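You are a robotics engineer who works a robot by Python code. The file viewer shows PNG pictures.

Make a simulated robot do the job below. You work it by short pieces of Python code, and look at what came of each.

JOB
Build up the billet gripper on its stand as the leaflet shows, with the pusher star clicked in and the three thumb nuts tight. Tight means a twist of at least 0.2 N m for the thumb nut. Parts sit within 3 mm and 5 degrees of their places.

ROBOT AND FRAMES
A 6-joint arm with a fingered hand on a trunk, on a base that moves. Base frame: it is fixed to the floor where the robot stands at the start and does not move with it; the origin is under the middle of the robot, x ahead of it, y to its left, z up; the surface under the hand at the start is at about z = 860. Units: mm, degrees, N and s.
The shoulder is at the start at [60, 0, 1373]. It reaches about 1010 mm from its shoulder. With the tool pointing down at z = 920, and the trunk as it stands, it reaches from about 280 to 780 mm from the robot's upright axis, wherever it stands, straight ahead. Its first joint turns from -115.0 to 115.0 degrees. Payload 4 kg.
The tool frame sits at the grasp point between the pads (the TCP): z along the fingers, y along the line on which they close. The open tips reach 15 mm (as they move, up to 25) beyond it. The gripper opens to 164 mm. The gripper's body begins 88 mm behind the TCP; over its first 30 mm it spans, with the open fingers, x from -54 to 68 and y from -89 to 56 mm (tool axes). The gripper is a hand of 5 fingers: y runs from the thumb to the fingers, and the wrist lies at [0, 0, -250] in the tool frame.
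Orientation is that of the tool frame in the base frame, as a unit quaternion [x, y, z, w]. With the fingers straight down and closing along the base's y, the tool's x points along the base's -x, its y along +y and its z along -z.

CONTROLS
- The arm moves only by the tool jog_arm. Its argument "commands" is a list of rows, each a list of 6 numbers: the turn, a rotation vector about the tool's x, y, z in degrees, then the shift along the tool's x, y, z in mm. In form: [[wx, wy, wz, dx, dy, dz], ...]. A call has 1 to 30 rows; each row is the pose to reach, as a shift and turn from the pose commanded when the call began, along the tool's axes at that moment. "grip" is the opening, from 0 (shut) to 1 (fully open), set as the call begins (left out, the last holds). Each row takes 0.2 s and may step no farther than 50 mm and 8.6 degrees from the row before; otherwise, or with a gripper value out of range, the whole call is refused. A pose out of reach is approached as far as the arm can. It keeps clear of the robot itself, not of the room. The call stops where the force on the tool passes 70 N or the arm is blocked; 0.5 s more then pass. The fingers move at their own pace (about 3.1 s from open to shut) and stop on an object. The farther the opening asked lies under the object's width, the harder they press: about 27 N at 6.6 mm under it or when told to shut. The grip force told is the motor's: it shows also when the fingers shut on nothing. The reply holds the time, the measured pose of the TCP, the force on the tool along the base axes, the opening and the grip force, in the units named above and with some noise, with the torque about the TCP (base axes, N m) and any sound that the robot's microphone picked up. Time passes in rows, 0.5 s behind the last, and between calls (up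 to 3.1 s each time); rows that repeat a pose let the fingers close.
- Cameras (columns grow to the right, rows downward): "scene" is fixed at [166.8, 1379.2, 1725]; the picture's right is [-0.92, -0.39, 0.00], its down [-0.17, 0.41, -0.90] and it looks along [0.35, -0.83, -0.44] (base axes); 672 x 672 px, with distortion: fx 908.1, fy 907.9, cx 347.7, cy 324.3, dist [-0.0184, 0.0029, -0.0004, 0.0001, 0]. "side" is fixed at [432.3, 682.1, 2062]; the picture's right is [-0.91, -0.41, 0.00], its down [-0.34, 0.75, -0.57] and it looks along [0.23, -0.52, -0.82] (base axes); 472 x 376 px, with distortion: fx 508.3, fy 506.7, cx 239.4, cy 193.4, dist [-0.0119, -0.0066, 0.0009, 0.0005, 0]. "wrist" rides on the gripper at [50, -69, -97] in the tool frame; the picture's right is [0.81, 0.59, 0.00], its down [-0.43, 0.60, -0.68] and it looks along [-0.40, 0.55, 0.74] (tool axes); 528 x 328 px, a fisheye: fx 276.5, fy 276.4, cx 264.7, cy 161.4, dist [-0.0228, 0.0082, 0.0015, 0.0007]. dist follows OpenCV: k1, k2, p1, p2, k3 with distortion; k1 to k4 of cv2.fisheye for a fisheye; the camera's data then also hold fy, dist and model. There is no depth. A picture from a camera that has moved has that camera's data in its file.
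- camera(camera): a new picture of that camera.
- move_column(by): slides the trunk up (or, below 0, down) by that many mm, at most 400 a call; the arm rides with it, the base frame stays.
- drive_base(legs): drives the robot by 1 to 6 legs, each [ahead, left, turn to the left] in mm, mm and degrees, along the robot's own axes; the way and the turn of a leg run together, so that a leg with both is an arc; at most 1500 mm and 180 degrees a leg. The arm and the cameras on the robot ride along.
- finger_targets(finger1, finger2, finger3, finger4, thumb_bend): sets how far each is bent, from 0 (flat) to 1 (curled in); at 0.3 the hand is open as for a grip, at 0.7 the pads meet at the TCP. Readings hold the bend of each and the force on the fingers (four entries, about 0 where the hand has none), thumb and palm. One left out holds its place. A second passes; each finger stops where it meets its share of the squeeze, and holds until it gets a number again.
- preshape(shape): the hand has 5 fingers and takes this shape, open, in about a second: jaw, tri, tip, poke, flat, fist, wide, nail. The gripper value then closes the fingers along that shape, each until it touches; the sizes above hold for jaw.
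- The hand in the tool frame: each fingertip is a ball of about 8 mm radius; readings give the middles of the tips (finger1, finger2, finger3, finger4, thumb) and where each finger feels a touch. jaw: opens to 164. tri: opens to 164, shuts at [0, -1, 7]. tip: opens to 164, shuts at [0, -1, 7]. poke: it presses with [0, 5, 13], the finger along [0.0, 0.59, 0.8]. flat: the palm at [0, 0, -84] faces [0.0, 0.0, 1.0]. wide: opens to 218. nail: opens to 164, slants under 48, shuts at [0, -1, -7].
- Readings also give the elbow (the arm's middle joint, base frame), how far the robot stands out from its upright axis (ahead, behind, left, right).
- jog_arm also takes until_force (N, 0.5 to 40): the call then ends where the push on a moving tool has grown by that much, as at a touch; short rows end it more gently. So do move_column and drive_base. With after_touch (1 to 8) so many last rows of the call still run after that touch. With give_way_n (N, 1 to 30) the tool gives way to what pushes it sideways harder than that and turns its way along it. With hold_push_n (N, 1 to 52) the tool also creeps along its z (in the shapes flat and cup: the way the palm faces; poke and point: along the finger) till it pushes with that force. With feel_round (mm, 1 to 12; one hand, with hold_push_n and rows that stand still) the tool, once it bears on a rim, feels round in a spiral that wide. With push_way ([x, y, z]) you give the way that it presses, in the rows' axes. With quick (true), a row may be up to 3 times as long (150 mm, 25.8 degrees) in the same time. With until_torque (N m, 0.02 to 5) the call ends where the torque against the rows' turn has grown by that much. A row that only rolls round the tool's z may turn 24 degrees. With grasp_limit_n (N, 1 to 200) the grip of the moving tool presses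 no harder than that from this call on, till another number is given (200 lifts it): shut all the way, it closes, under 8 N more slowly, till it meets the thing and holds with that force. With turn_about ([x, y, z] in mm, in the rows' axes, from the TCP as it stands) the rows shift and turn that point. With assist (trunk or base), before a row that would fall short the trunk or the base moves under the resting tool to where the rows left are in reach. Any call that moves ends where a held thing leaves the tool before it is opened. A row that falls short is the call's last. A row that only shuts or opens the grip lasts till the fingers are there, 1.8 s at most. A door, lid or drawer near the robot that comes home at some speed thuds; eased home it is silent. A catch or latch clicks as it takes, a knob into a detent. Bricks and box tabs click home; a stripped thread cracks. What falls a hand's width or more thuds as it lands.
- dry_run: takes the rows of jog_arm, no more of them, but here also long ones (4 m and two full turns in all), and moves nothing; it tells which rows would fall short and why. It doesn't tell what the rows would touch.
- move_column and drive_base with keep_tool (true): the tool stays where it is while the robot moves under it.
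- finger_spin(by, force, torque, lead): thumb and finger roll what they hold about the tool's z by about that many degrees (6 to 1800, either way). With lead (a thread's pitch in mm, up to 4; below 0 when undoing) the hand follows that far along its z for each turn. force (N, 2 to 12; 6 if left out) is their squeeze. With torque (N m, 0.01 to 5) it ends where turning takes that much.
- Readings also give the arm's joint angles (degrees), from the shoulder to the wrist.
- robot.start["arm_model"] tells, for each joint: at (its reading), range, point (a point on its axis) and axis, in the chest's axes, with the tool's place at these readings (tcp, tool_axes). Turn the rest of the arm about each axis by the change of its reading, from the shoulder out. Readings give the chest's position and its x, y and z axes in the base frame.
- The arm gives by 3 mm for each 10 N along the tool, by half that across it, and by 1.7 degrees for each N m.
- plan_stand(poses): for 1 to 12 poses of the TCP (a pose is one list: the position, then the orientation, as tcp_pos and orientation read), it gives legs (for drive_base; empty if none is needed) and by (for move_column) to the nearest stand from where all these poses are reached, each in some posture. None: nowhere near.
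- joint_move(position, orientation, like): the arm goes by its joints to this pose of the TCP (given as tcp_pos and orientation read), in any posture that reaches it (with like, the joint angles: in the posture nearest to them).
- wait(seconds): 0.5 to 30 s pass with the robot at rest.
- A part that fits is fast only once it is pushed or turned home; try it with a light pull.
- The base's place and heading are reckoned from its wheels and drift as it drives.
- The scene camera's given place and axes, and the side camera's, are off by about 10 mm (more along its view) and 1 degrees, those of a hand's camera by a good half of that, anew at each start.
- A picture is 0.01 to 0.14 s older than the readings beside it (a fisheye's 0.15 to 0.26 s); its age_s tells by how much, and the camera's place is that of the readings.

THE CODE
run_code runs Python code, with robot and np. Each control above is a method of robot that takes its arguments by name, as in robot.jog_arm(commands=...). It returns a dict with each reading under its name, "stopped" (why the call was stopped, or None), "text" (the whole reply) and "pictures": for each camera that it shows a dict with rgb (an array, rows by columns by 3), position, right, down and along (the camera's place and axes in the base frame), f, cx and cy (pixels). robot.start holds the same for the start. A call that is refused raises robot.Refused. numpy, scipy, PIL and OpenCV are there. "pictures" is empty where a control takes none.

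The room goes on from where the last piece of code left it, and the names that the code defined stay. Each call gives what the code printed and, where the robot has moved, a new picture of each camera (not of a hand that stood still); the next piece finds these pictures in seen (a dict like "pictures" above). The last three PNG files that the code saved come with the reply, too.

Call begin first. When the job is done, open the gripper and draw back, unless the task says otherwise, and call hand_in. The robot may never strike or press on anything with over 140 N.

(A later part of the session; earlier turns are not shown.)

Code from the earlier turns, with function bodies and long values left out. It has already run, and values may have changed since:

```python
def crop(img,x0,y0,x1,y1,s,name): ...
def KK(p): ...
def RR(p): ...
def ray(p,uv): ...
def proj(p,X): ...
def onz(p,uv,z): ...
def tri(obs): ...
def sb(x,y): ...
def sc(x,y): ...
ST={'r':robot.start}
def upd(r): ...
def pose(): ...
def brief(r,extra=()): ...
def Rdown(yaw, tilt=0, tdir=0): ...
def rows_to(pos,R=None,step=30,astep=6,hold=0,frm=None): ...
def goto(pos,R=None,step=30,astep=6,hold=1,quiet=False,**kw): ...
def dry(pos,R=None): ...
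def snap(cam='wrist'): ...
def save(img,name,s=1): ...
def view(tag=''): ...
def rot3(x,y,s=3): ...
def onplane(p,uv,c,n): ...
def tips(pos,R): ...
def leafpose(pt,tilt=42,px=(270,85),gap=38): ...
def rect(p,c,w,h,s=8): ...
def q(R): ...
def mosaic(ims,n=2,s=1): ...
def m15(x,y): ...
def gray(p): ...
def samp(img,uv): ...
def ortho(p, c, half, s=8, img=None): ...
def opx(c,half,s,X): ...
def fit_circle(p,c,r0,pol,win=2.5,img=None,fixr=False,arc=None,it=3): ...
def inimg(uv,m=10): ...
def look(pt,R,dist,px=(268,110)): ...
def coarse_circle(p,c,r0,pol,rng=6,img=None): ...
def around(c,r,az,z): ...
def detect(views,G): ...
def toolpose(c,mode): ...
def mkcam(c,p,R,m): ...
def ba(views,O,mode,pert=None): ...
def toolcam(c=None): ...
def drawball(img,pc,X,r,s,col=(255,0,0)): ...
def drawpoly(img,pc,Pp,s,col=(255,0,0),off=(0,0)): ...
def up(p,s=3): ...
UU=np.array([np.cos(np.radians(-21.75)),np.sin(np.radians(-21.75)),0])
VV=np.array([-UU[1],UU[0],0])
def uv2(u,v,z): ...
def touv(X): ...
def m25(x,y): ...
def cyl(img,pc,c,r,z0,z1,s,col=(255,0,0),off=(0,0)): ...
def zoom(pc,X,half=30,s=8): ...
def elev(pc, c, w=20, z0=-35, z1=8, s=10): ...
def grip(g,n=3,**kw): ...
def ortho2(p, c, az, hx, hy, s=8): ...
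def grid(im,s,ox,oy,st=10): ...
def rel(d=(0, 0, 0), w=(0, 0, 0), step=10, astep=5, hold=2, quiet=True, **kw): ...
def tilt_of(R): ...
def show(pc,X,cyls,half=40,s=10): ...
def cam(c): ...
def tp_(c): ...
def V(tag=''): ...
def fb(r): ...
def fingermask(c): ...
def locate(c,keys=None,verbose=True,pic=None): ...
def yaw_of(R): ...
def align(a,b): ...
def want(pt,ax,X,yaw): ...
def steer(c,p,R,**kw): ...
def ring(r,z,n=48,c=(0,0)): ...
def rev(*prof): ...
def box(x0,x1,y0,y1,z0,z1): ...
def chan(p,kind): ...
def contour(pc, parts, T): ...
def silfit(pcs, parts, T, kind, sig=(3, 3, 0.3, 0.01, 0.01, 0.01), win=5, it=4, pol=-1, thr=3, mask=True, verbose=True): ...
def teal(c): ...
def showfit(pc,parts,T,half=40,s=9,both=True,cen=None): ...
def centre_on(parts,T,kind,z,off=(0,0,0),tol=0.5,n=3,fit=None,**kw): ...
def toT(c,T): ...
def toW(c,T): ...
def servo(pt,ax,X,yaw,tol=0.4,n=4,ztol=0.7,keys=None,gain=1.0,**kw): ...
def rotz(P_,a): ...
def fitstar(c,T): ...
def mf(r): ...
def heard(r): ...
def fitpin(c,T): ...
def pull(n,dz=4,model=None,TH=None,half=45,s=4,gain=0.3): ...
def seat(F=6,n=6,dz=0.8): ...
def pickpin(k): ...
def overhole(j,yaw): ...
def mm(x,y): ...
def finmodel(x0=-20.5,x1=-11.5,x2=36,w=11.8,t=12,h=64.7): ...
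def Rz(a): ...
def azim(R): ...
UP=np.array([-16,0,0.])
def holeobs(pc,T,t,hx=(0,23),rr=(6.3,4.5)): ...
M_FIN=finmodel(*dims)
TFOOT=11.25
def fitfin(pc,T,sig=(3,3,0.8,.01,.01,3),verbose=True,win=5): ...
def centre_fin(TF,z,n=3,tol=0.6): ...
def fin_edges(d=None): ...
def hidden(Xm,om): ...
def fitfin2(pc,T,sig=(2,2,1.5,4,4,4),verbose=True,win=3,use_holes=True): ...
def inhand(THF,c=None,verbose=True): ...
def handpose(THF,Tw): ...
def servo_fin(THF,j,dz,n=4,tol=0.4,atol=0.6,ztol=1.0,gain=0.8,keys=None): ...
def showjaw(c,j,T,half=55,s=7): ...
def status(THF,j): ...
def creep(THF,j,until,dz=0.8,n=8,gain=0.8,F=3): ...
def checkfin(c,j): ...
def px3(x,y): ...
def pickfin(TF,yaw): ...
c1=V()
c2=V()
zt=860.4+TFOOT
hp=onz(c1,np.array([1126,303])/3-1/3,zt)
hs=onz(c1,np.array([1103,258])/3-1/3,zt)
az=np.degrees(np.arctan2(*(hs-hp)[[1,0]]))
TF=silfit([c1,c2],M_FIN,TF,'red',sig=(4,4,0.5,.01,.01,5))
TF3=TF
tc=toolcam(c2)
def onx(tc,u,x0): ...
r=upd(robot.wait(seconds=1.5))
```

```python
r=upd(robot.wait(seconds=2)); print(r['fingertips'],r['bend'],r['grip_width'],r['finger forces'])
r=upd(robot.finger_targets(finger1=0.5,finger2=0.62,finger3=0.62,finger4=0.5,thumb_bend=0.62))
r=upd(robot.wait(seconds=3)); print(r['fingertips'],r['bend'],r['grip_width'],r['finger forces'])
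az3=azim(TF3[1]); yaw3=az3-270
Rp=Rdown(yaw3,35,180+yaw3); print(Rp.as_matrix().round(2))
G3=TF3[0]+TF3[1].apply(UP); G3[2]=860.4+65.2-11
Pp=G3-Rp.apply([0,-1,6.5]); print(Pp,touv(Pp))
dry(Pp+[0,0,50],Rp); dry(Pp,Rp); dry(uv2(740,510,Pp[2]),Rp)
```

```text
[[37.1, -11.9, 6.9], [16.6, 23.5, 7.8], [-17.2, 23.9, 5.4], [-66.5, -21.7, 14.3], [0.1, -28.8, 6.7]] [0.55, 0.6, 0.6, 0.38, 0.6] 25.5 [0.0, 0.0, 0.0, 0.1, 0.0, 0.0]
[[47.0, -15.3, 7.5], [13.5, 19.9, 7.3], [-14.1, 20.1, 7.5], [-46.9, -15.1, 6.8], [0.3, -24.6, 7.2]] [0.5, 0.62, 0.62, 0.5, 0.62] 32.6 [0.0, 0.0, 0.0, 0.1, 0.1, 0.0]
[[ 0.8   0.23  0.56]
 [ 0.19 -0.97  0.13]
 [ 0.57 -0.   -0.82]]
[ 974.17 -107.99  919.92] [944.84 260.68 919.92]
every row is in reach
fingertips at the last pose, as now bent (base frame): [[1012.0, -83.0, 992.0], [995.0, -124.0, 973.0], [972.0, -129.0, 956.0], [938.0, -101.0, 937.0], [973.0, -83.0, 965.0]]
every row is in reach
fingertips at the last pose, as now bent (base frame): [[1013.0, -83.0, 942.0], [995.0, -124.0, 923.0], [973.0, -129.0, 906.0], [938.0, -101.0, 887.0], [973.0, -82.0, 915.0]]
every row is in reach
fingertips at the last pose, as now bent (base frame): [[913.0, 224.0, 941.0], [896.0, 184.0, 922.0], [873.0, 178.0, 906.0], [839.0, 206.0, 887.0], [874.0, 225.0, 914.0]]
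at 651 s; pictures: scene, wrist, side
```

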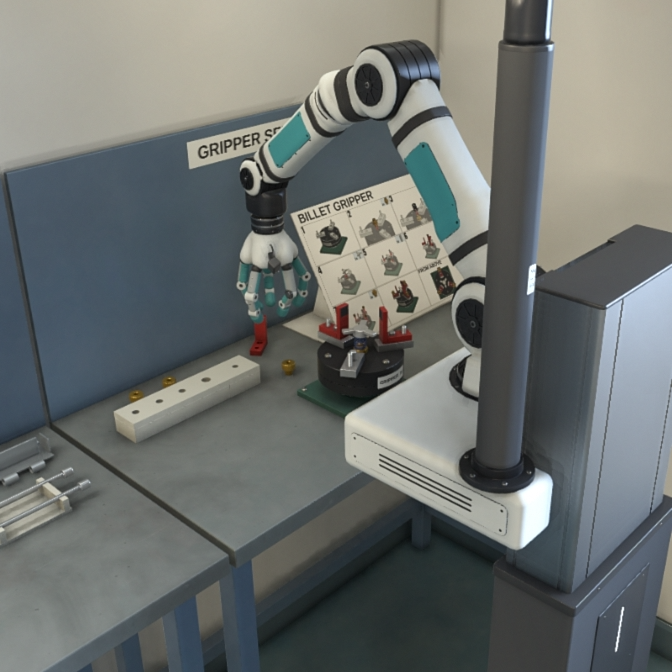

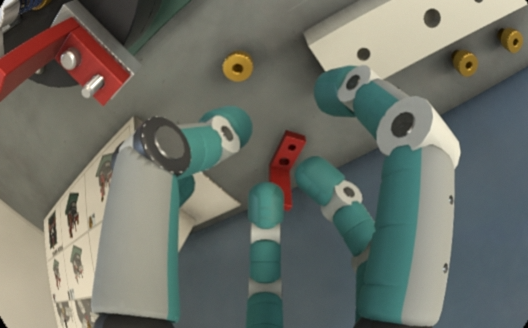

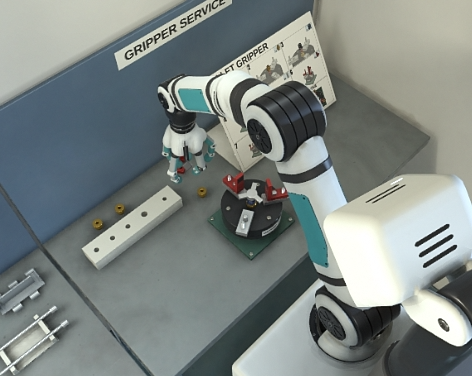

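```python
# leaflet's left edge from two views
def plane_of(pc,us):
    d=ray(pc,np.array(us,float)/3-1/3); n=np.linalg.svd(d)[2][-1]; return n,n@pc['position']
n1,d1=plane_of(c1,[(735,495),(800,600),(900,745),(1075,950)])
for u in [(735,495),(800,600),(900,745),(1075,950)]:
    o=c1['position']; d=ray(c1,np.array(u)/3-1/3)
    print([touv(o+d*(v-o@VV)/(d@VV)).round() .tolist() for v in (160,170,180)])
def handpts(bends=(0.5,0.62,0.62,0.5,0.62)):
    P=[]
    for a,b in zip((-18,54,126,198,270),bends):
        e=np.array([np.cos(np.radians(a)),np.sin(np.radians(a)),0])
        rt=np.interp(b,[0,0.3,0.5,0.62,0.7],[118,90,49.5,24.5,8]); zt=np.interp(b,[0,0.3],[-11,7])
        rd=np.interp(b,[0,0.3,0.5,0.66],[105,85,56,24]); rm=np.interp(b,[0,0.3,0.5,0.66],[88,82,71,49]); zm=np.interp(b,[0,0.5,0.66],[-55,-44.5,-38.5])
        J=[e*rt+[0,0,zt],e*rd+[0,0,zt-21],e*rm+[0,0,zm],e*44+[0,0,-95],e*42+[0,0,-125]]; rr=[9,10,13,14,15]
        for i in range(4):
            for t in np.linspace(0,1,5): P.append(np.r_[J[i]*(1-t)+J[i+1]*t,rr[i]*(1-t)+rr[i+1]*t])
    for z in np.arange(-150,-291,-20): P.append([0,0,z,48 if z>-210 else 62])
    P.append([50,-69,-105,25])
    return np.array(P)
def clear(p,R,bends=(0.5,0.62,0.62,0.5,0.62)):
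    H_=handpts(bends); X=touv(p+R.apply(H_[:,:3])); r_=H_[:,3]
    bb=(994-X[:,0]-r_).min(); tb=(X[:,2]-r_-860.4).min()
    # leaflet stand: wedge behind the slanted face, v<175
    nrm=np.array([-249,182])/np.hypot(249,182); sd=np.maximum((X[:,0]-788)*nrm[0]+(X[:,2]-860)*nrm[1],X[:,2]-1112)
    lf=(np.hypot(np.maximum(sd,0),np.maximum(X[:,1]-175,0))-r_).min()
    q_=np.c_[np.maximum(np.maximum(825-X[:,0],X[:,0]-888),0),np.maximum(np.maximum(370-X[:,1],X[:,1]-660),0),np.maximum(X[:,2]-900,0)]
    rk=(np.linalg.norm(q_,axis=1)-r_).min()
    return np.round([bb,lf,tb,rk],1)
for tl,bd in ((35,35),(30,25),(28,15),(25,10),(25,0),(30,10),(20,10)):
    R=Rdown(yaw3,tl,bd-21.75); p=G3-R.apply([0,-1,6.5]); print(tl,bd,'backboard, leaflet, table, rack',clear(p,R),clear(p+[0,0,40],R))
```

```text
[[792.0, 160.0, 854.0], [793.0, 170.0, 865.0], [794.0, 180.0, 875.0]]
[[822.0, 160.0, 914.0], [822.0, 170.0, 923.0], [821.0, 180.0, 931.0]]
[[857.0, 160.0, 981.0], [856.0, 170.0, 986.0], [854.0, 180.0, 992.0]]
[[910.0, 160.0, 1061.0], [906.0, 170.0, 1064.0], [902.0, 180.0, 1066.0]]
35 35 backboard, leaflet, table, rack [ 8.2 -7.6 17.8 81.2] [  8.2  -0.5  57.8 103.3]
30 25 backboard, leaflet, table, rack [ 7.4  6.1 20.3 75.1] [  7.4  10.1  60.3 102.2]
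28 15 backboard, leaflet, table, rack [ 7.8 15.1 21.7 70. ] [ 7.8 15.1 61.7 97.7]
25 10 backboard, leaflet, table, rack [ 5.3 17.1 24.2 68.6] [ 5.3 17.1 64.2 96.7]
25 0 backboard, leaflet, table, rack [ 6.1 20.3 25.  64.3] [ 6.1 20.3 65.  92.2]
30 10 backboard, leaflet, table, rack [10.8 16.5 20.4 66.6] [10.8 16.5 60.4 93.9]
20 10 backboard, leaflet, table, rack [ 0.1 17.7 28.1 70.6] [ 0.1 17.7 68.1 99.4]
at 651 s; pictures: none, as the robot has not moved
```

```python
Rp=Rdown(yaw3,30,12-21.75); Pp=G3-Rp.apply([0,-1,6.5])
r=goto(uv2(870,300,1010),Rp,astep=4); print(r['joint angles'])
r=goto(Pp+[0,0,45]-UU*12+VV*5,Rp,step=10,hold=2,until_force=3); print(r['joint angles'],r['fingertips'])
c=V(); TF3=fitfin(c,(np.r_[TF3[0][:2],860.4],TF3[1]),sig=(3,3,0.8,.01,.01,3))
save(up(c,3),'a.png')
```

```text
t=654.4 pos=[920.2, -44.3, 1009.6] q=[0.958, 0.115, 0.252, 0.073] F=[0.2, 0.0, -0.4] T=[-0.01, 0.01, -0.02] w=32.6 ff=0.1 stop=None joints allow a turn about the tool's z of: [170.0, -170.0]
[16.3, 27.7, 0.0, 109.6, 43.0, 20.4, 1.3]
t=658.4 pos=[964.6, -97.3, 963.9] q=[0.96, 0.113, 0.247, 0.074] F=[0.0, 0.9, 0.3] T=[0.06, -0.02, 0.01] w=32.6 ff=0.0 stop=None mean force: [-0.18, 0.1, -0.15] | joints allow a turn about the tool's z of: [170.0, -170.0]
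[17.6, 40.9, 0.0, 94.8, 39.6, 22.2, 4.0] [[47.0, -15.3, 7.5], [13.5, 19.9, 7.3], [-14.1, 20.1, 7.5], [-46.9, -15.1, 6.8], [0.3, -24.6, 7.2]]
  fin [974.79 -91.47 860.42] az 103.09 up [0. 0.] n 133 holes 2 mad 0.32
at 658 s; pictures: scene, wrist, side, a.png
```

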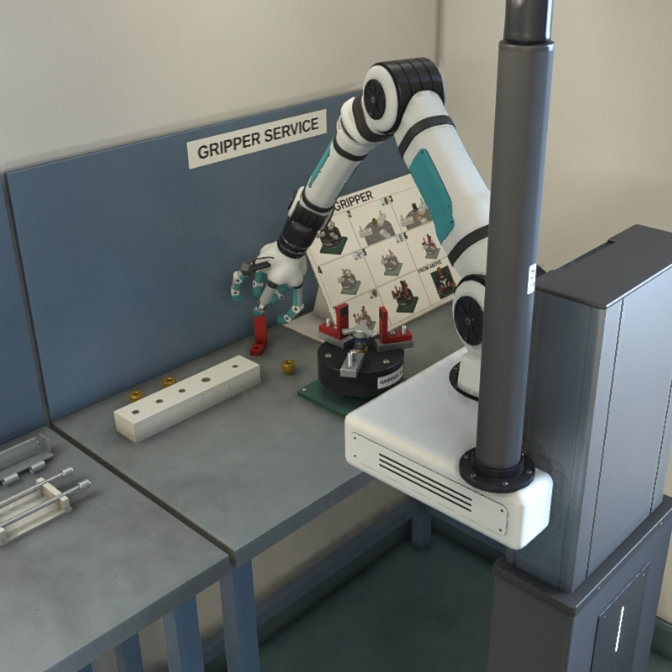

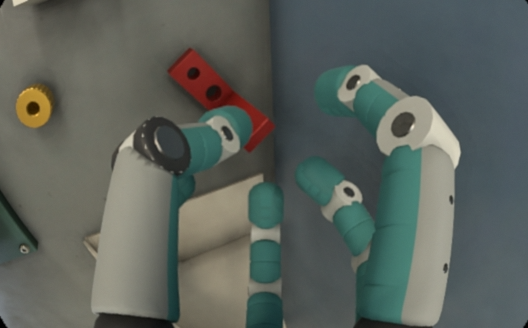

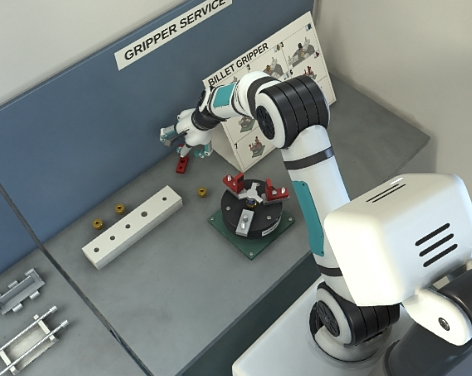

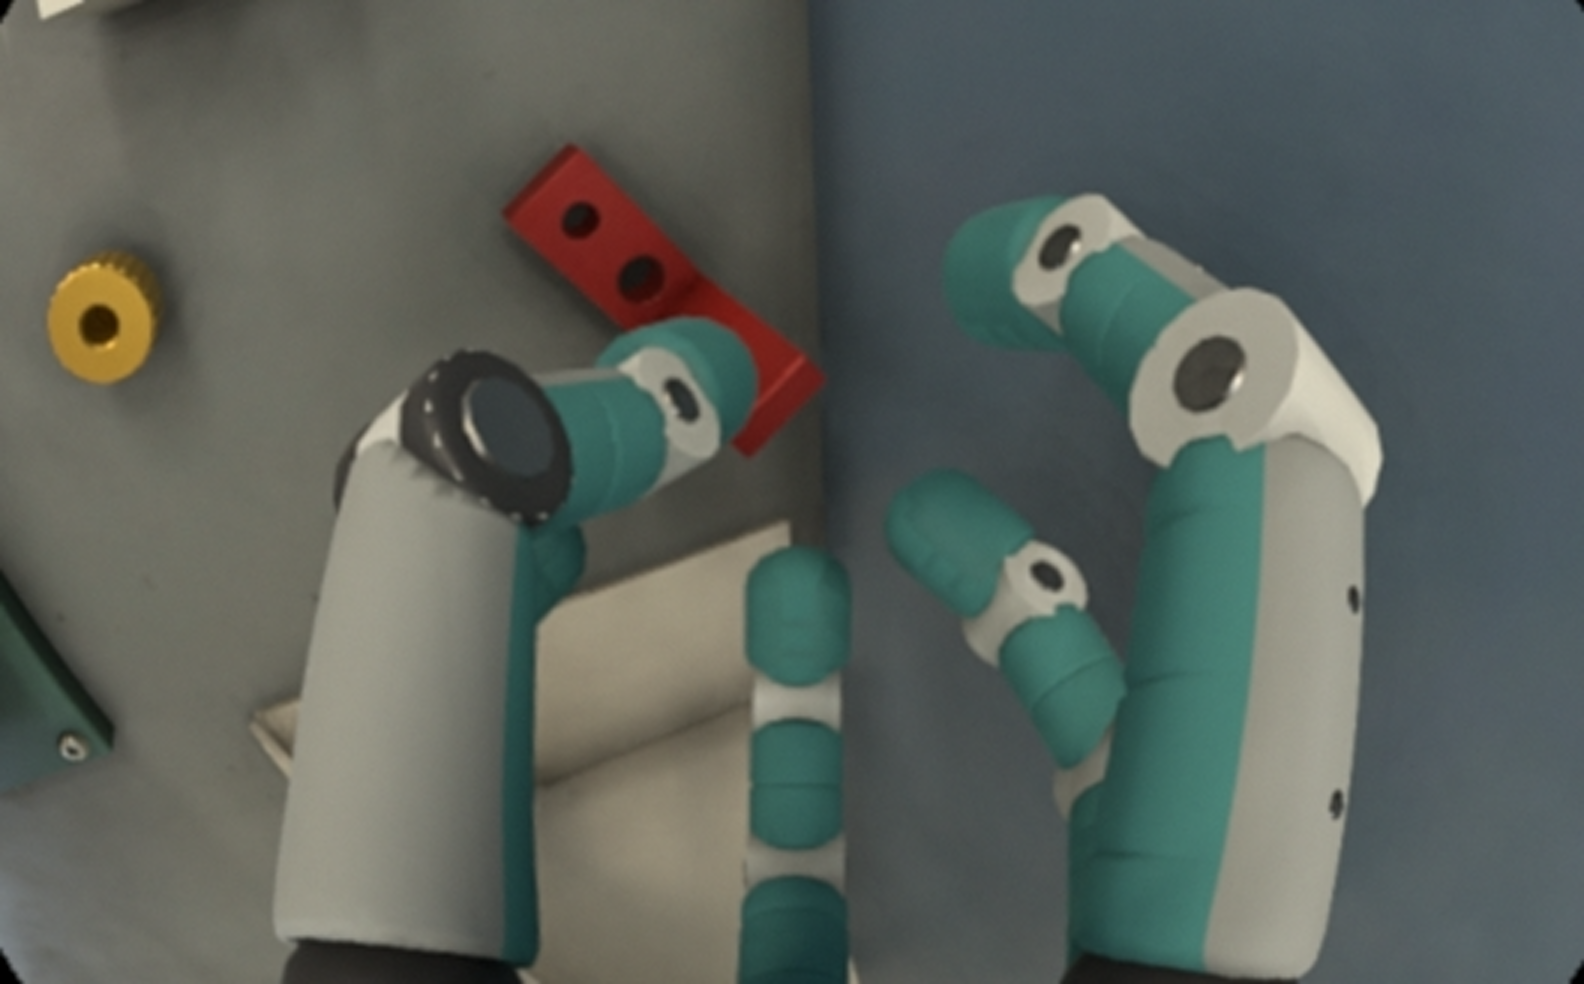

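```python
G3=TF3[0]+TF3[1].apply(UP); G3[2]=860.4+65.2-13
Pp=G3-Rp.apply([0,-1,6.8])
print(TF3[1].inv().apply(Pp+Rp.apply([[0,-12.5,6.8],[6.5,10.5,6.8],[-6.5,10.5,6.8]])-TF3[0]).round(1), clear(Pp,Rp))
r=rel(Pp+[0,0,30]-c['P'],step=5,until_force=3); brief(r)
if not r['stopped']:
    c=V(); TF3=fitfin(c,(np.r_[TF3[0][:2],860.4],TF3[1]),sig=(2,2,0.8,.01,.01,2))
    G3=TF3[0]+TF3[1].apply(UP); G3[2]=860.4+65.2-13; Pp=G3-Rp.apply([0,-1,6.8])
    r=rel(Pp-c['P'],step=3,until_force=3); brief(r)
    c=V(); TF3=fitfin(c,(np.r_[TF3[0][:2],860.4],TF3[1]),sig=(2,2,0.8,.01,.01,2))
    print(TF3[1].inv().apply(c['P']+c['RT'].apply([[0,-12.5,6.8],[6.5,10.5,6.8],[-6.5,10.5,6.8]])-TF3[0]).round(1))
save(up(c,3),'a.png')
```

```text
[[ -4.7  -0.5  49.9]
 [-26.9  -5.3  57.4]
 [-27.6   6.3  51.4]] [ 9.5 15.3 18.6 67.3]
t=660.0 pos=[974.9, -106.5, 951.2] q=[0.96, 0.113, 0.247, 0.074] F=[0.0, 0.2, 1.0] T=[-0.01, -0.03, -0.04] w=32.6 ff=0.0 stop=None mean force: [0.25, 0.13, -0.57] | joints allow a turn about the tool's z of: [170.0, -170.0]
  fin [975.07 -91.1  861.63] az 103.07 up [0. 0.] n 142 holes 2 mad 0.38
t=662.8 pos=[976.5, -108.4, 918.7] q=[0.96, 0.113, 0.247, 0.074] F=[-0.1, 0.3, -0.1] T=[-0.03, 0.0, 0.03] w=32.6 ff=0.1 stop=None mean force: [0.01, -0.08, 0.05] | joints allow a turn about the tool's z of: [170.0, -170.0]
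  fin [975.05 -91.25 861.47] az 102.91 up [0. 0.] n 153 holes 1 mad 0.31
[[ -5.3  -0.7  48.9]
 [-27.5  -5.5  56.4]
 [-28.2   6.   50.4]]
at 663 s; pictures: scene, wrist, side, a.png
```

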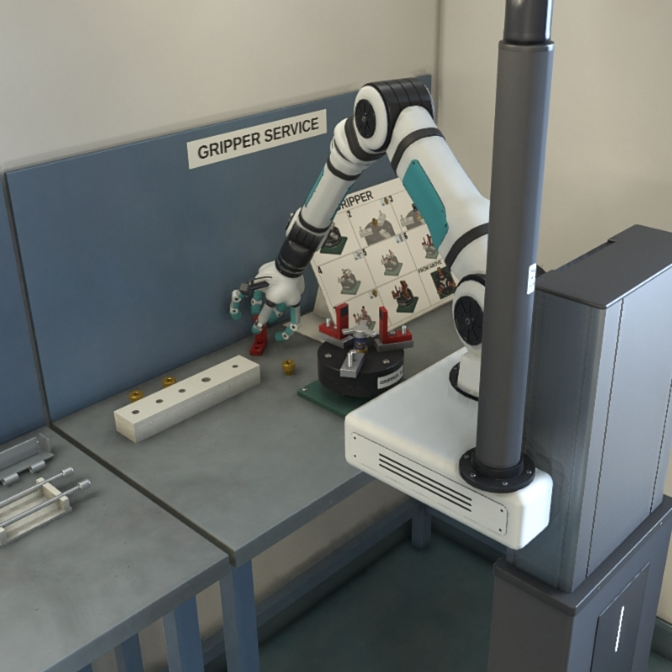

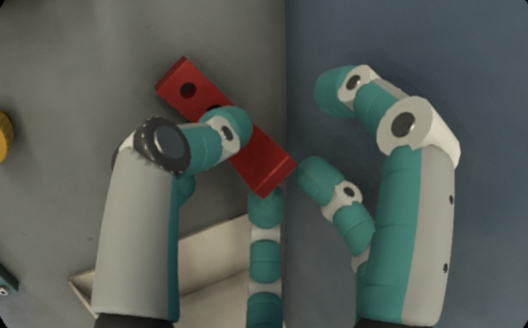

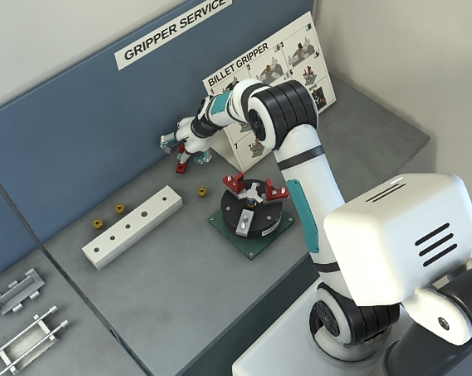

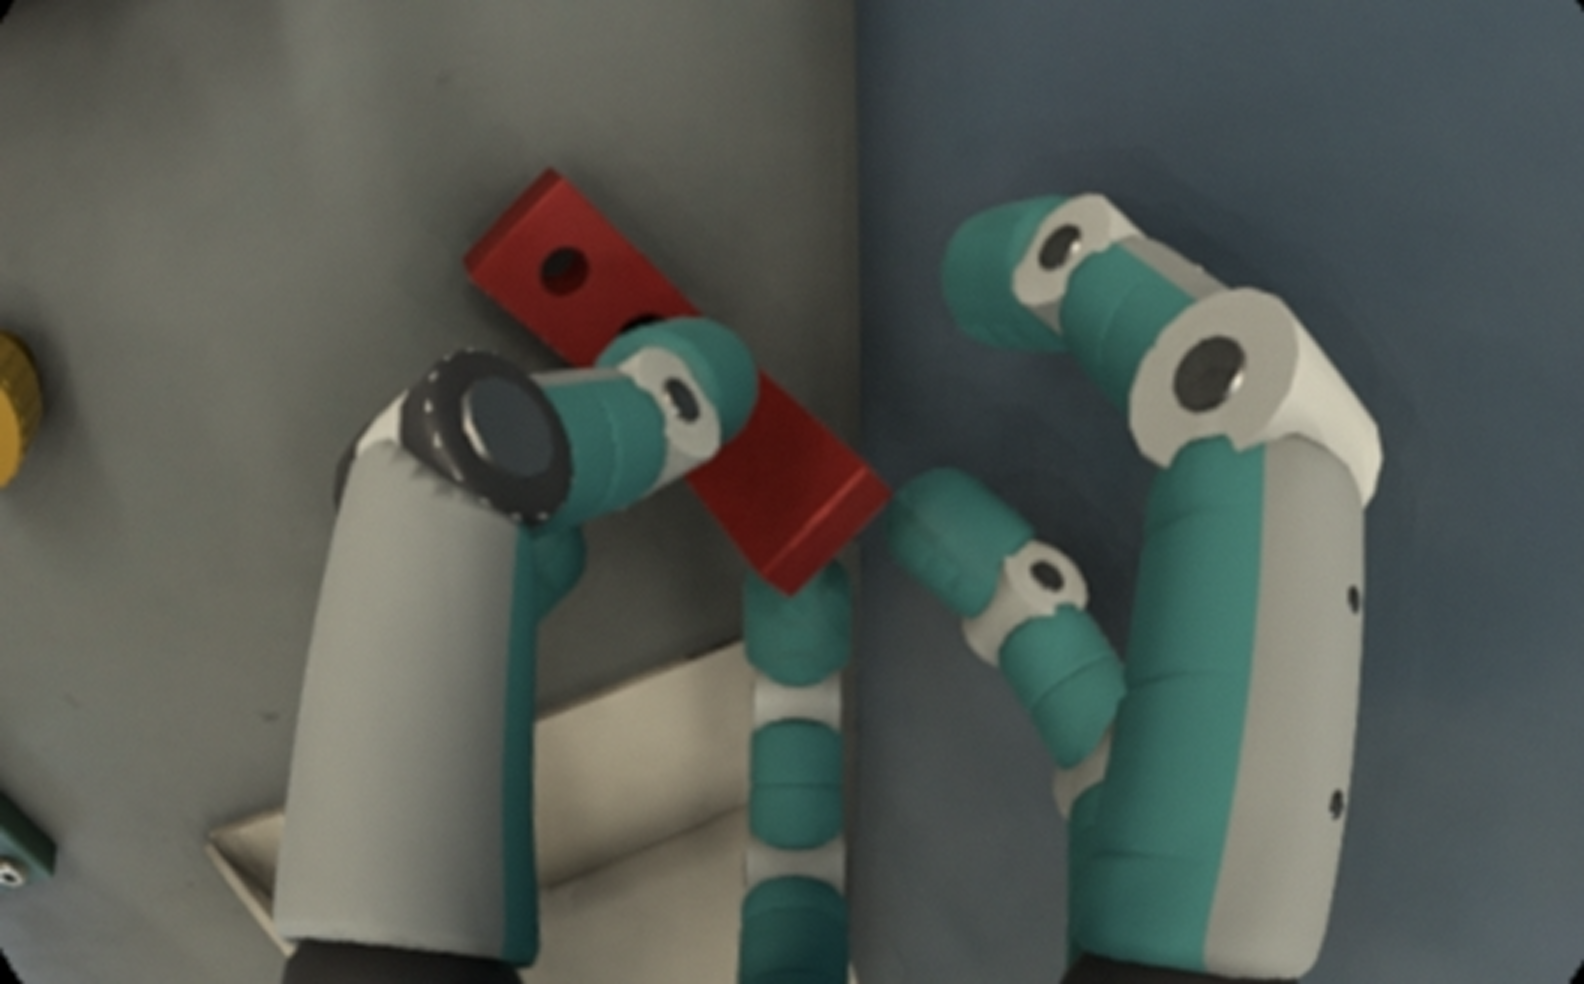

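```python
r=upd(robot.finger_targets(finger2=0.665,finger3=0.665,thumb_bend=0.665)); fb(r)
r=upd(robot.finger_targets(finger2=0.74,finger3=0.74,thumb_bend=0.74)); fb(r)
r=upd(robot.wait(seconds=2)); fb(r); print(r['bend'],r['finger_force'])
c=V(); T=fitfin(c,TF3,sig=(2,2,1,4,4,4)); THF=toT(c,T)
r=rel([0,0,6],step=2); fb(r)
c=V(); T=fitfin(c,toW(c,THF),sig=(2,2,1,4,4,4)); THF=toT(c,T)
save(up(c,3),'a.png')
```

```text
w 31.3 ff [0.1, 0.0, 0.0, 0.0, 0.0, 0.1] tips [[9.7, 13.7, 6.4], [-10.2, 13.5, 7.5], [0.2, -16.6, 6.7]] ['mean force: [0.01, 0.26, 0.07]'] None
   w 31.8 ff [0.1, 4.8, 4.2, 0.1, 8.7, 0.0] tips [[8.1, 12.7, 7.2], [-7.5, 11.6, 7.1], [-0.1, -10.1, 7.5]] ['mean force: [-0.11, 0.23, 0.43]', 'touch: [-, [7.3, 6.8, 5.7], [-5.7, 7.0, 7.0], -, [0.1, -5.1, 9.0]]'] None
   w 31.8 ff [0.0, 4.8, 4.3, 0.0, 8.8, 0.1] tips [[7.1, 12.7, 6.8], [-6.8, 11.5, 8.1], [-0.1, -10.1, 7.5]] ['mean force: [0.01, 0.58, 1.2]', 'touch: [-, [6.9, 7.2, 6.6], [-6.4, 6.7, 5.6], -, [0.6, -4.5, 9.5]]'] None
[0.5, 0.66, 0.67, 0.5, 0.7] 8.8
  fin [975.53 -92.95 861.96] az 102.6 up [0.   0.92] n 180 holes 2 mad 0.33
   w 31.8 ff [0.0, 3.8, 4.1, 0.1, 7.2, 0.0] tips [[7.1, 12.7, 6.8], [-6.2, 11.3, 7.6], [-0.1, -10.1, 7.5]] ['mean force: [-0.28, 0.82, -0.3]', 'touch: [-, [6.6, 6.8, 7.2], [-5.8, 5.9, 7.2], -, [-0.1, -5.1, 9.1]]'] None
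  fin [976.99 -97.6  866.83] az 100.52 up [-1.89  8.25] n 157 holes 2 mad 0.34
at 668 s; pictures: scene, wrist, side, a.png
```

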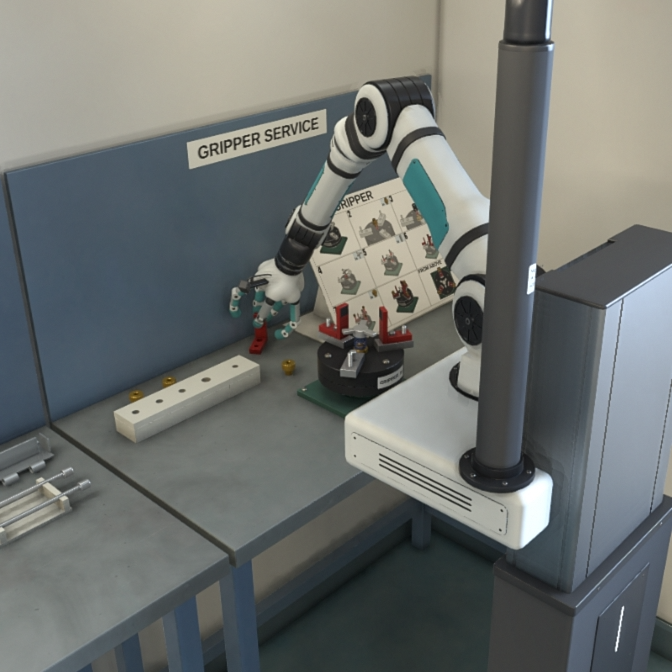

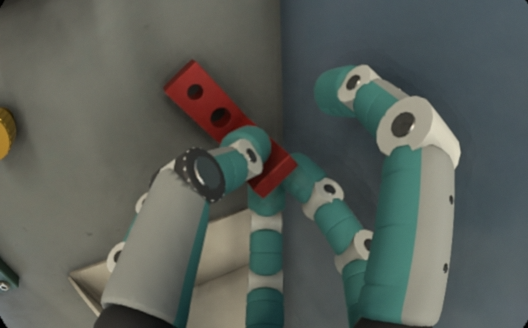

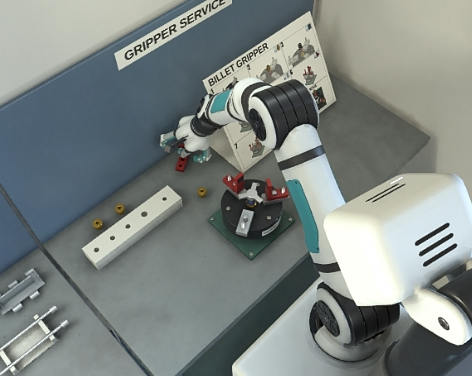

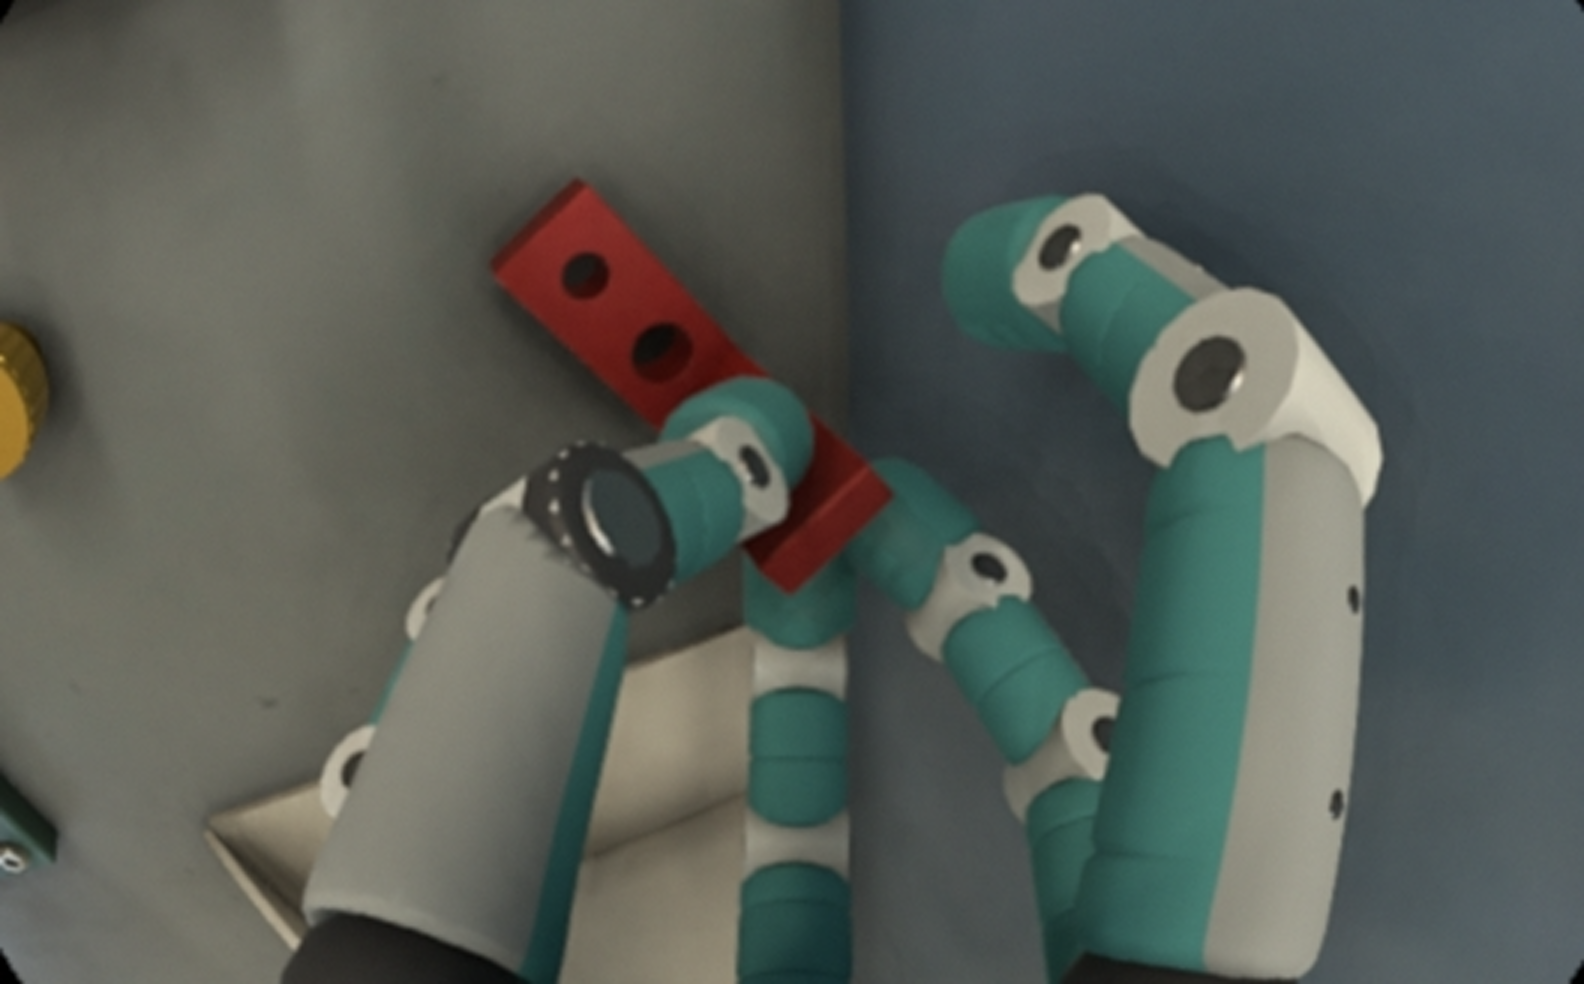

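```python
for d in ([0,0,6],-UU*8+[0,0,5]):
    r=rel(d,step=2); fb(r)
    c=V(); T=fitfin(c,toW(c,THF),sig=(3,3,1,5,5,4),win=6); THF=toT(c,T)
    print('   thumb touch in part frame',THF[1].inv().apply(np.array([[0,-10,7.5],[7,12,7],[-7,12,7]])-THF[0]).round(1).tolist())
save(up(c,3),'a.png')
```

```text
w 31.8 ff [0.1, 3.8, 4.1, 0.0, 7.1, 0.0] tips [[7.5, 12.4, 6.7], [-6.2, 11.3, 7.6], [-0.1, -10.1, 7.5]] ['mean force: [-0.25, 0.01, -0.71]', 'touch: [-, [7.2, 7.3, 7.5], [-5.9, 6.0, 7.2], -, [0.3, -4.6, 7.1]]'] None
  fin [977.7  -98.85 873.26] az 100.14 up [-2.46  9.51] n 150 holes 2 mad 0.32
   thumb touch in part frame [[-8.7, -0.3, 47.4], [-30.6, -6.5, 51.6], [-30.8, 6.0, 45.2]]
   w 31.8 ff [0.0, 3.8, 4.2, 0.1, 7.1, 0.1] tips [[7.5, 12.4, 6.7], [-6.2, 11.3, 7.6], [-0.1, -10.1, 7.5]] ['mean force: [0.31, -0.16, -0.56]', 'touch: [-, [7.7, 6.9, 6.7], [-5.7, 6.4, 6.9], -, [1.0, -4.9, 8.2]]'] None
  fin [971.57 -93.93 876.95] az 100.09 up [-1.83  7.96] n 162 holes 2 mad 0.36
   thumb touch in part frame [[-7.3, -0.1, 49.3], [-29.0, -6.3, 54.1], [-29.5, 6.1, 47.7]]
at 671 s; pictures: scene, wrist, side, a.png
```

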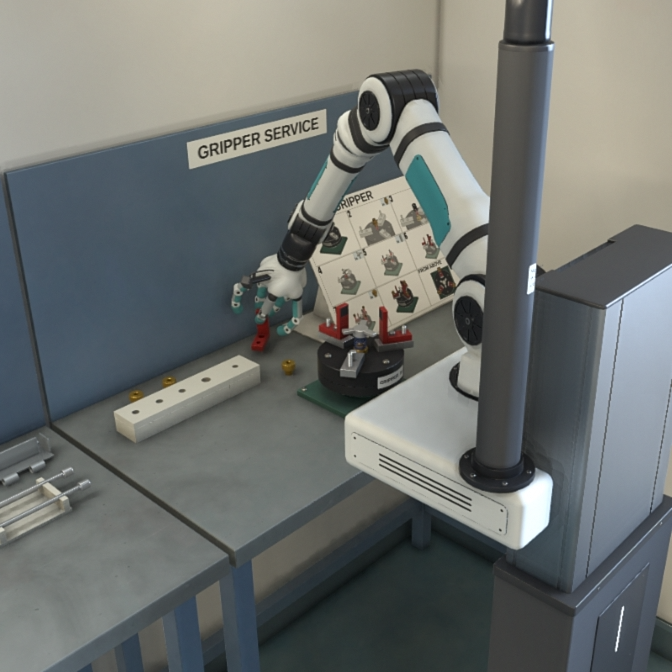

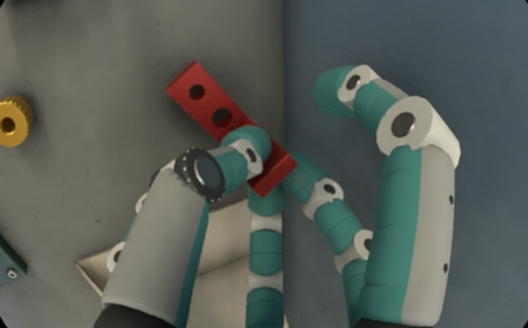

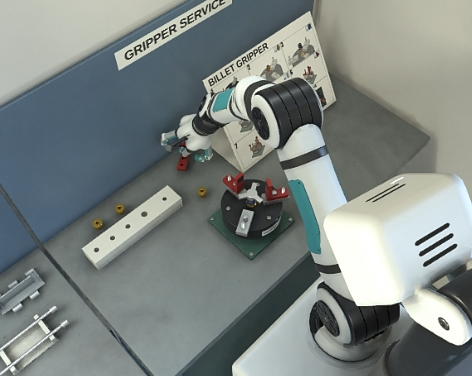

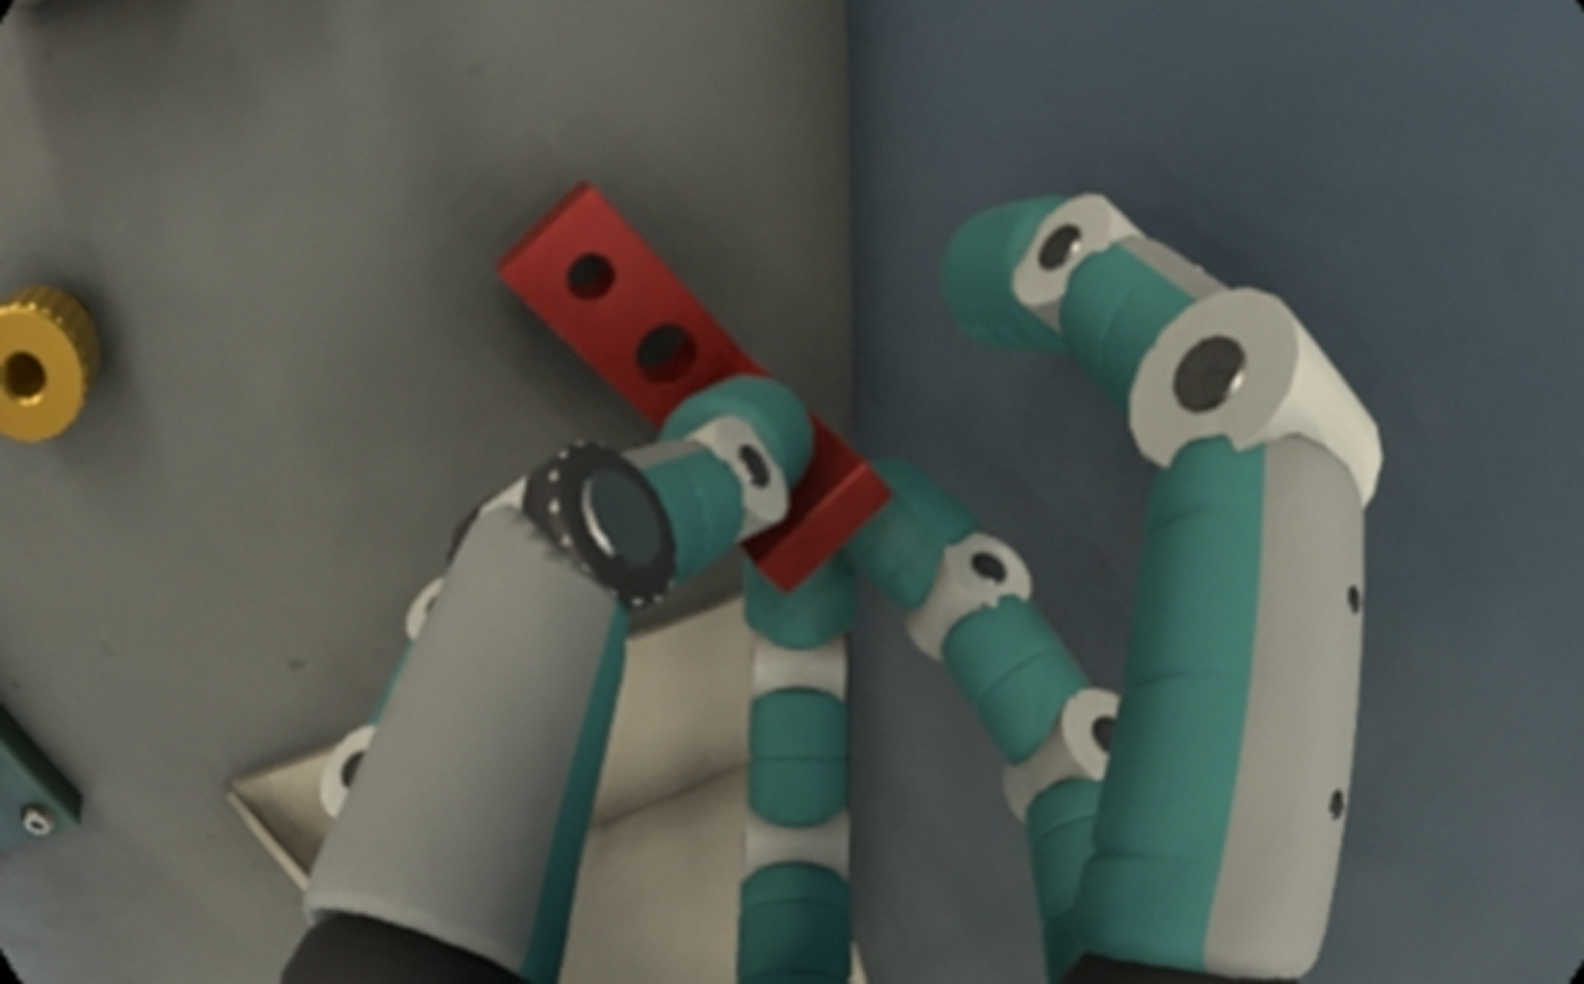

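```python
r=rel(-UU*30+VV*25+[0,0,45],step=6); fb(r)
p,R=pose()
r=goto(uv2(850,380,985),R,step=12,quiet=True); fb(r)
p,R=handpose(THF,(uv2(745,510,890),Rz(100))); print(touv(p),tilt_of(R))
r=goto(p+[0,0,30],R,step=12,astep=2); fb(r)
r=goto(p,R,step=8,hold=2); print(r['joint angles'])
c=V(); T=fitfin(c,toW(c,THF),sig=(3,3,1,5,5,4),win=6); THF=toT(c,T)
c,T,THF=inhand(THF,c); print(T[0],T[1].apply([0,0,1])*57.3)
save(up(c,3),'a.png')
```

```text
w 31.8 ff [0.0, 3.8, 4.1, 0.0, 7.1, 0.0] tips [[7.5, 12.4, 6.7], [-6.2, 11.3, 7.6], [-0.1, -10.1, 7.5]] ['mean force: [0.13, 0.26, -0.69]', 'touch: [-, [6.8, 6.9, 6.9], [-5.7, 5.7, 7.2], -, [-0.4, -4.8, 8.1]]'] None
   w 31.8 ff [0.0, 3.8, 4.1, 0.0, 7.2, 0.1] tips [[7.5, 12.4, 6.7], [-6.2, 11.3, 7.6], [-0.1, -10.1, 7.5]] ['touch: [-, [6.2, 7.3, 6.2], [-6.0, 5.9, 7.8], -, [-0.7, -4.7, 8.0]]'] None
[751.11 493.86 946.46] [-2.19 26.59  0.  ]
t=678.8 pos=[881.7, 179.3, 976.3] q=[0.966, 0.092, 0.24, 0.002] F=[-0.4, 0.2, -1.0] T=[0.01, -0.03, 0.07] w=31.8 ff=7.0 stop=None touch: [-, [7.3, 8.0, 7.0], [-5.6, 6.2, 7.0], -, [0.9, -5.3, 7.9]] | joints allow a turn about the tool's z of: [170.0, -170.0]
   w 31.8 ff [0.0, 3.8, 4.2, 0.0, 7.1, 0.1] tips [[7.5, 12.4, 6.7], [-6.2, 11.3, 7.6], [-0.1, -10.1, 7.5]] ['touch: [-, [7.3, 8.0, 7.0], [-5.6, 6.2, 7.0], -, [0.9, -5.3, 7.9]]'] None
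t=680.1 pos=[879.2, 180.0, 945.9] q=[0.966, 0.098, 0.24, 0.005] F=[0.7, -0.3, -0.6] T=[-0.01, -0.01, -0.01] w=31.8 ff=7.9 stop=None mean force: [-0.02, 0.21, -0.89] | touch: [-, [7.1, 6.9, 7.2], [-5.5, 6.0, 6.6], -, [-0.4, -5.5, 7.7]] | joints allow a turn about the tool's z of: [200.0, -150.0]
[-4.2, 22.7, 0.0, 131.1, 90.6, 9.8, -26.6]
  fin [880.13 195.76 888.42] az 99.69 up [-0.4   0.97] n 148 holes 1 mad 0.21
  in hand [-23.19 -17.99  52.53] up [-26.1  -1. ] az -88.6 n 181
[880.32 195.27 887.83] [-0.97  2.11 57.25]
at 680 s; pictures: scene, wrist, side, a.png
```

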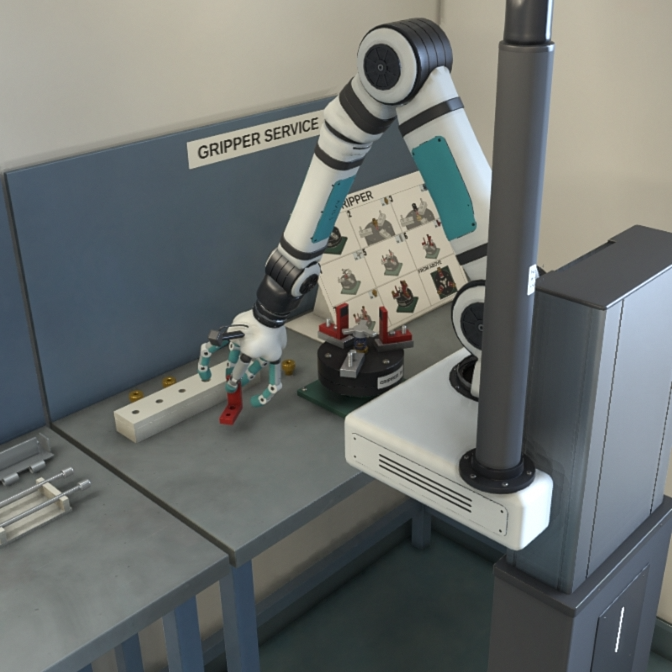

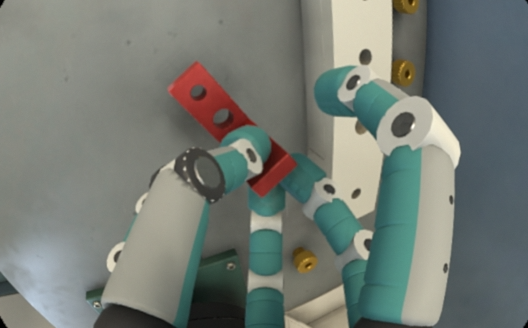

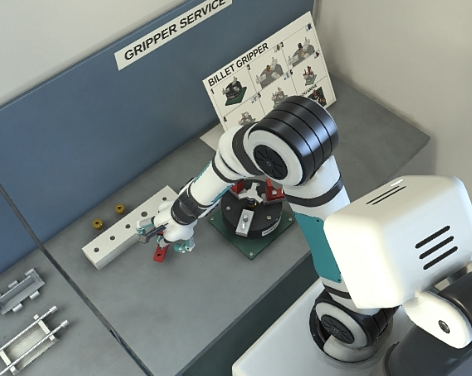

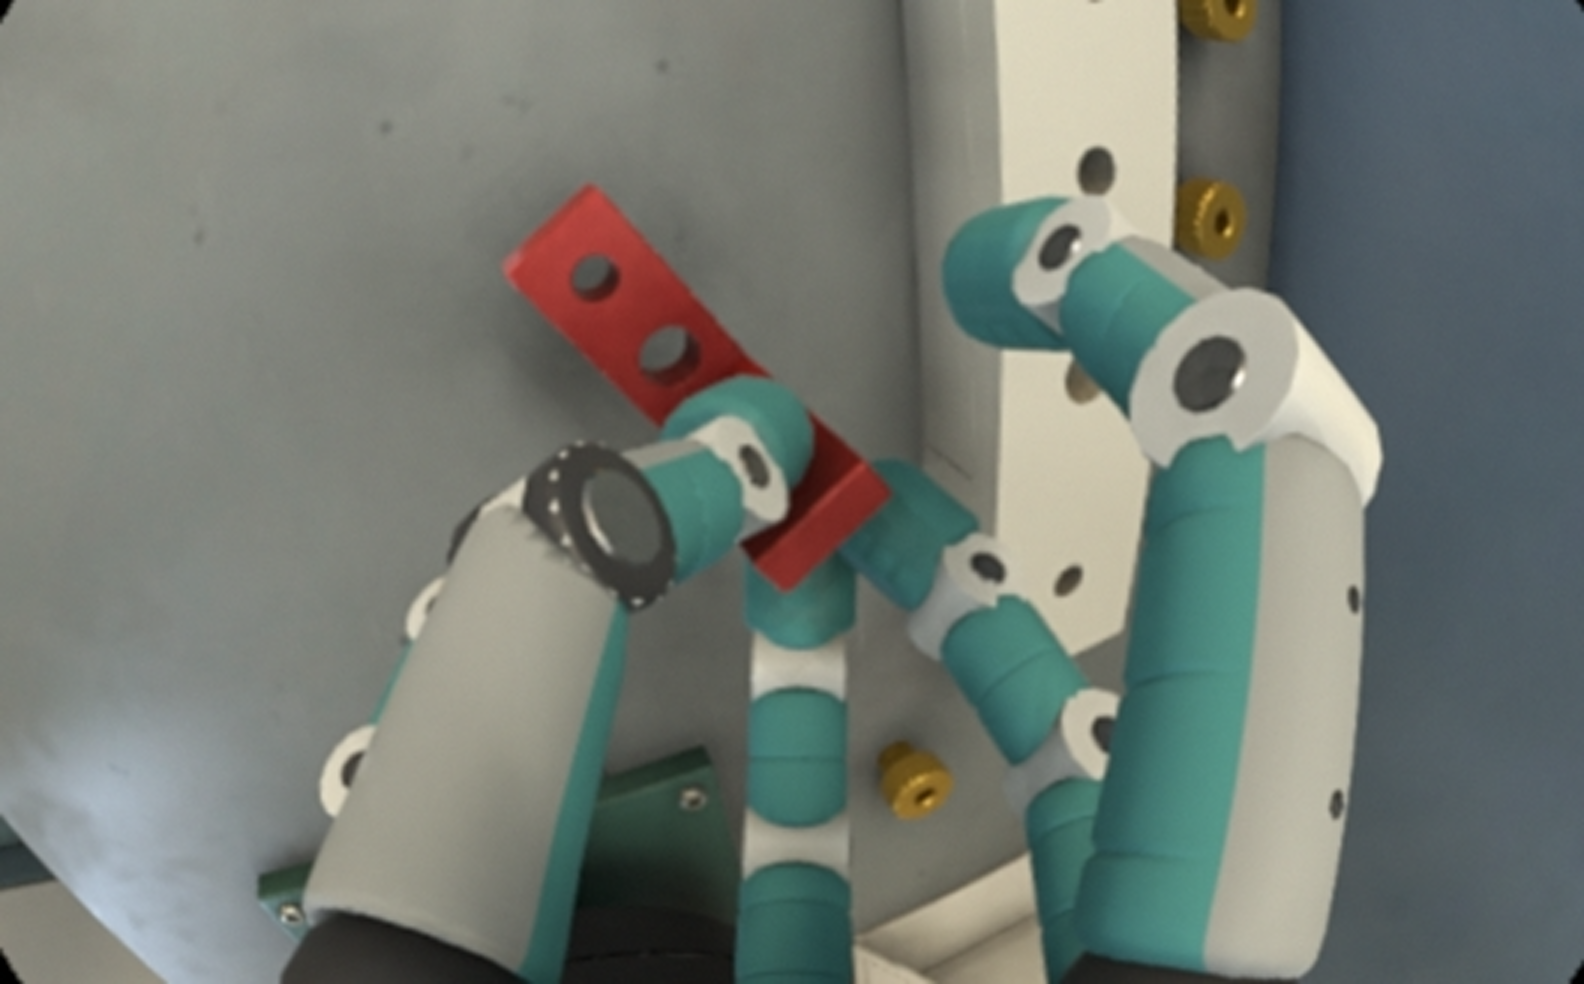

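```python
r=rel([0,0,-20],step=4,until_force=2); brief(r)
if not r['stopped']:
    r=rel([0,0,-12],step=1,until_force=1.5); brief(r)
r=rel([0,0,0],hold=3); print(mf(r),r['joint angles'])
c,T,THF=inhand(THF); print(T[0],T[1].apply([0,0,1])*57.3)
```

```text
t=681.7 pos=[882.4, 179.2, 925.4] q=[0.966, 0.098, 0.24, 0.005] F=[-0.6, -0.6, -0.9] T=[0.0, 0.0, -0.04] w=31.8 ff=7.6 stop=None mean force: [-0.34, 0.01, -0.88] | touch: [-, [7.1, 7.3, 6.8], [-5.7, 5.7, 6.7], -, [-0.1, -4.5, 8.8]] | joints allow a turn about the tool's z of: [210.0, -130.0]
t=684.0 pos=[880.4, 180.1, 919.7] q=[0.966, 0.098, 0.24, 0.005] F=[0.7, 0.1, 0.2] T=[-0.01, 0.0, -0.03] w=31.8 ff=8.1 stop=stopped in row 9: the force on the tool changed by as much as was asked; the commanded pose now lies on the row's line, as far along as the tool got touch: [-, [7.0, 7.0, 7.1], [-6.6, 6.1, 7.4], -, [0.4, -5.0, 7.4]] | joints allow a turn about the tool's z of: [220.0, -130.0] | stopped in row 9: the force on the tool changed by as much as was asked; the commanded pose now lies on the row's line, as far along as the tool got
t=684.0 pos=[880.4, 180.1, 919.7] q=[0.966, 0.098, 0.24, 0.005] F=[0.7, 0.1, 0.2] T=[-0.01, 0.0, -0.03] w=31.8 ff=8.1 stop=stopped in row 9: the force on the tool changed by as much as was asked; the commanded pose now lies on the row's line, as far along as the tool got touch: [-, [7.0, 7.0, 7.1], [-6.6, 6.1, 7.4], -, [0.4, -5.0, 7.4]] | joints allow a turn about the tool's z of: [220.0, -130.0] | stopped in row 9: the force on the tool changed by as much as was asked; the commanded pose now lies on the row's line, as far along as the tool got
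[-0.36 -0.17 -0.01] [-4.4, 27.0, 0.0, 130.5, 110.7, 10.4, -46.9]
  in hand [-23.42 -18.5   51.81] up [-26.5  -1.5] az -88.6 n 179
[879.93 195.76 861.61] [-0.47  1.66 57.27]
at 685 s; pictures: scene, wrist, side
```

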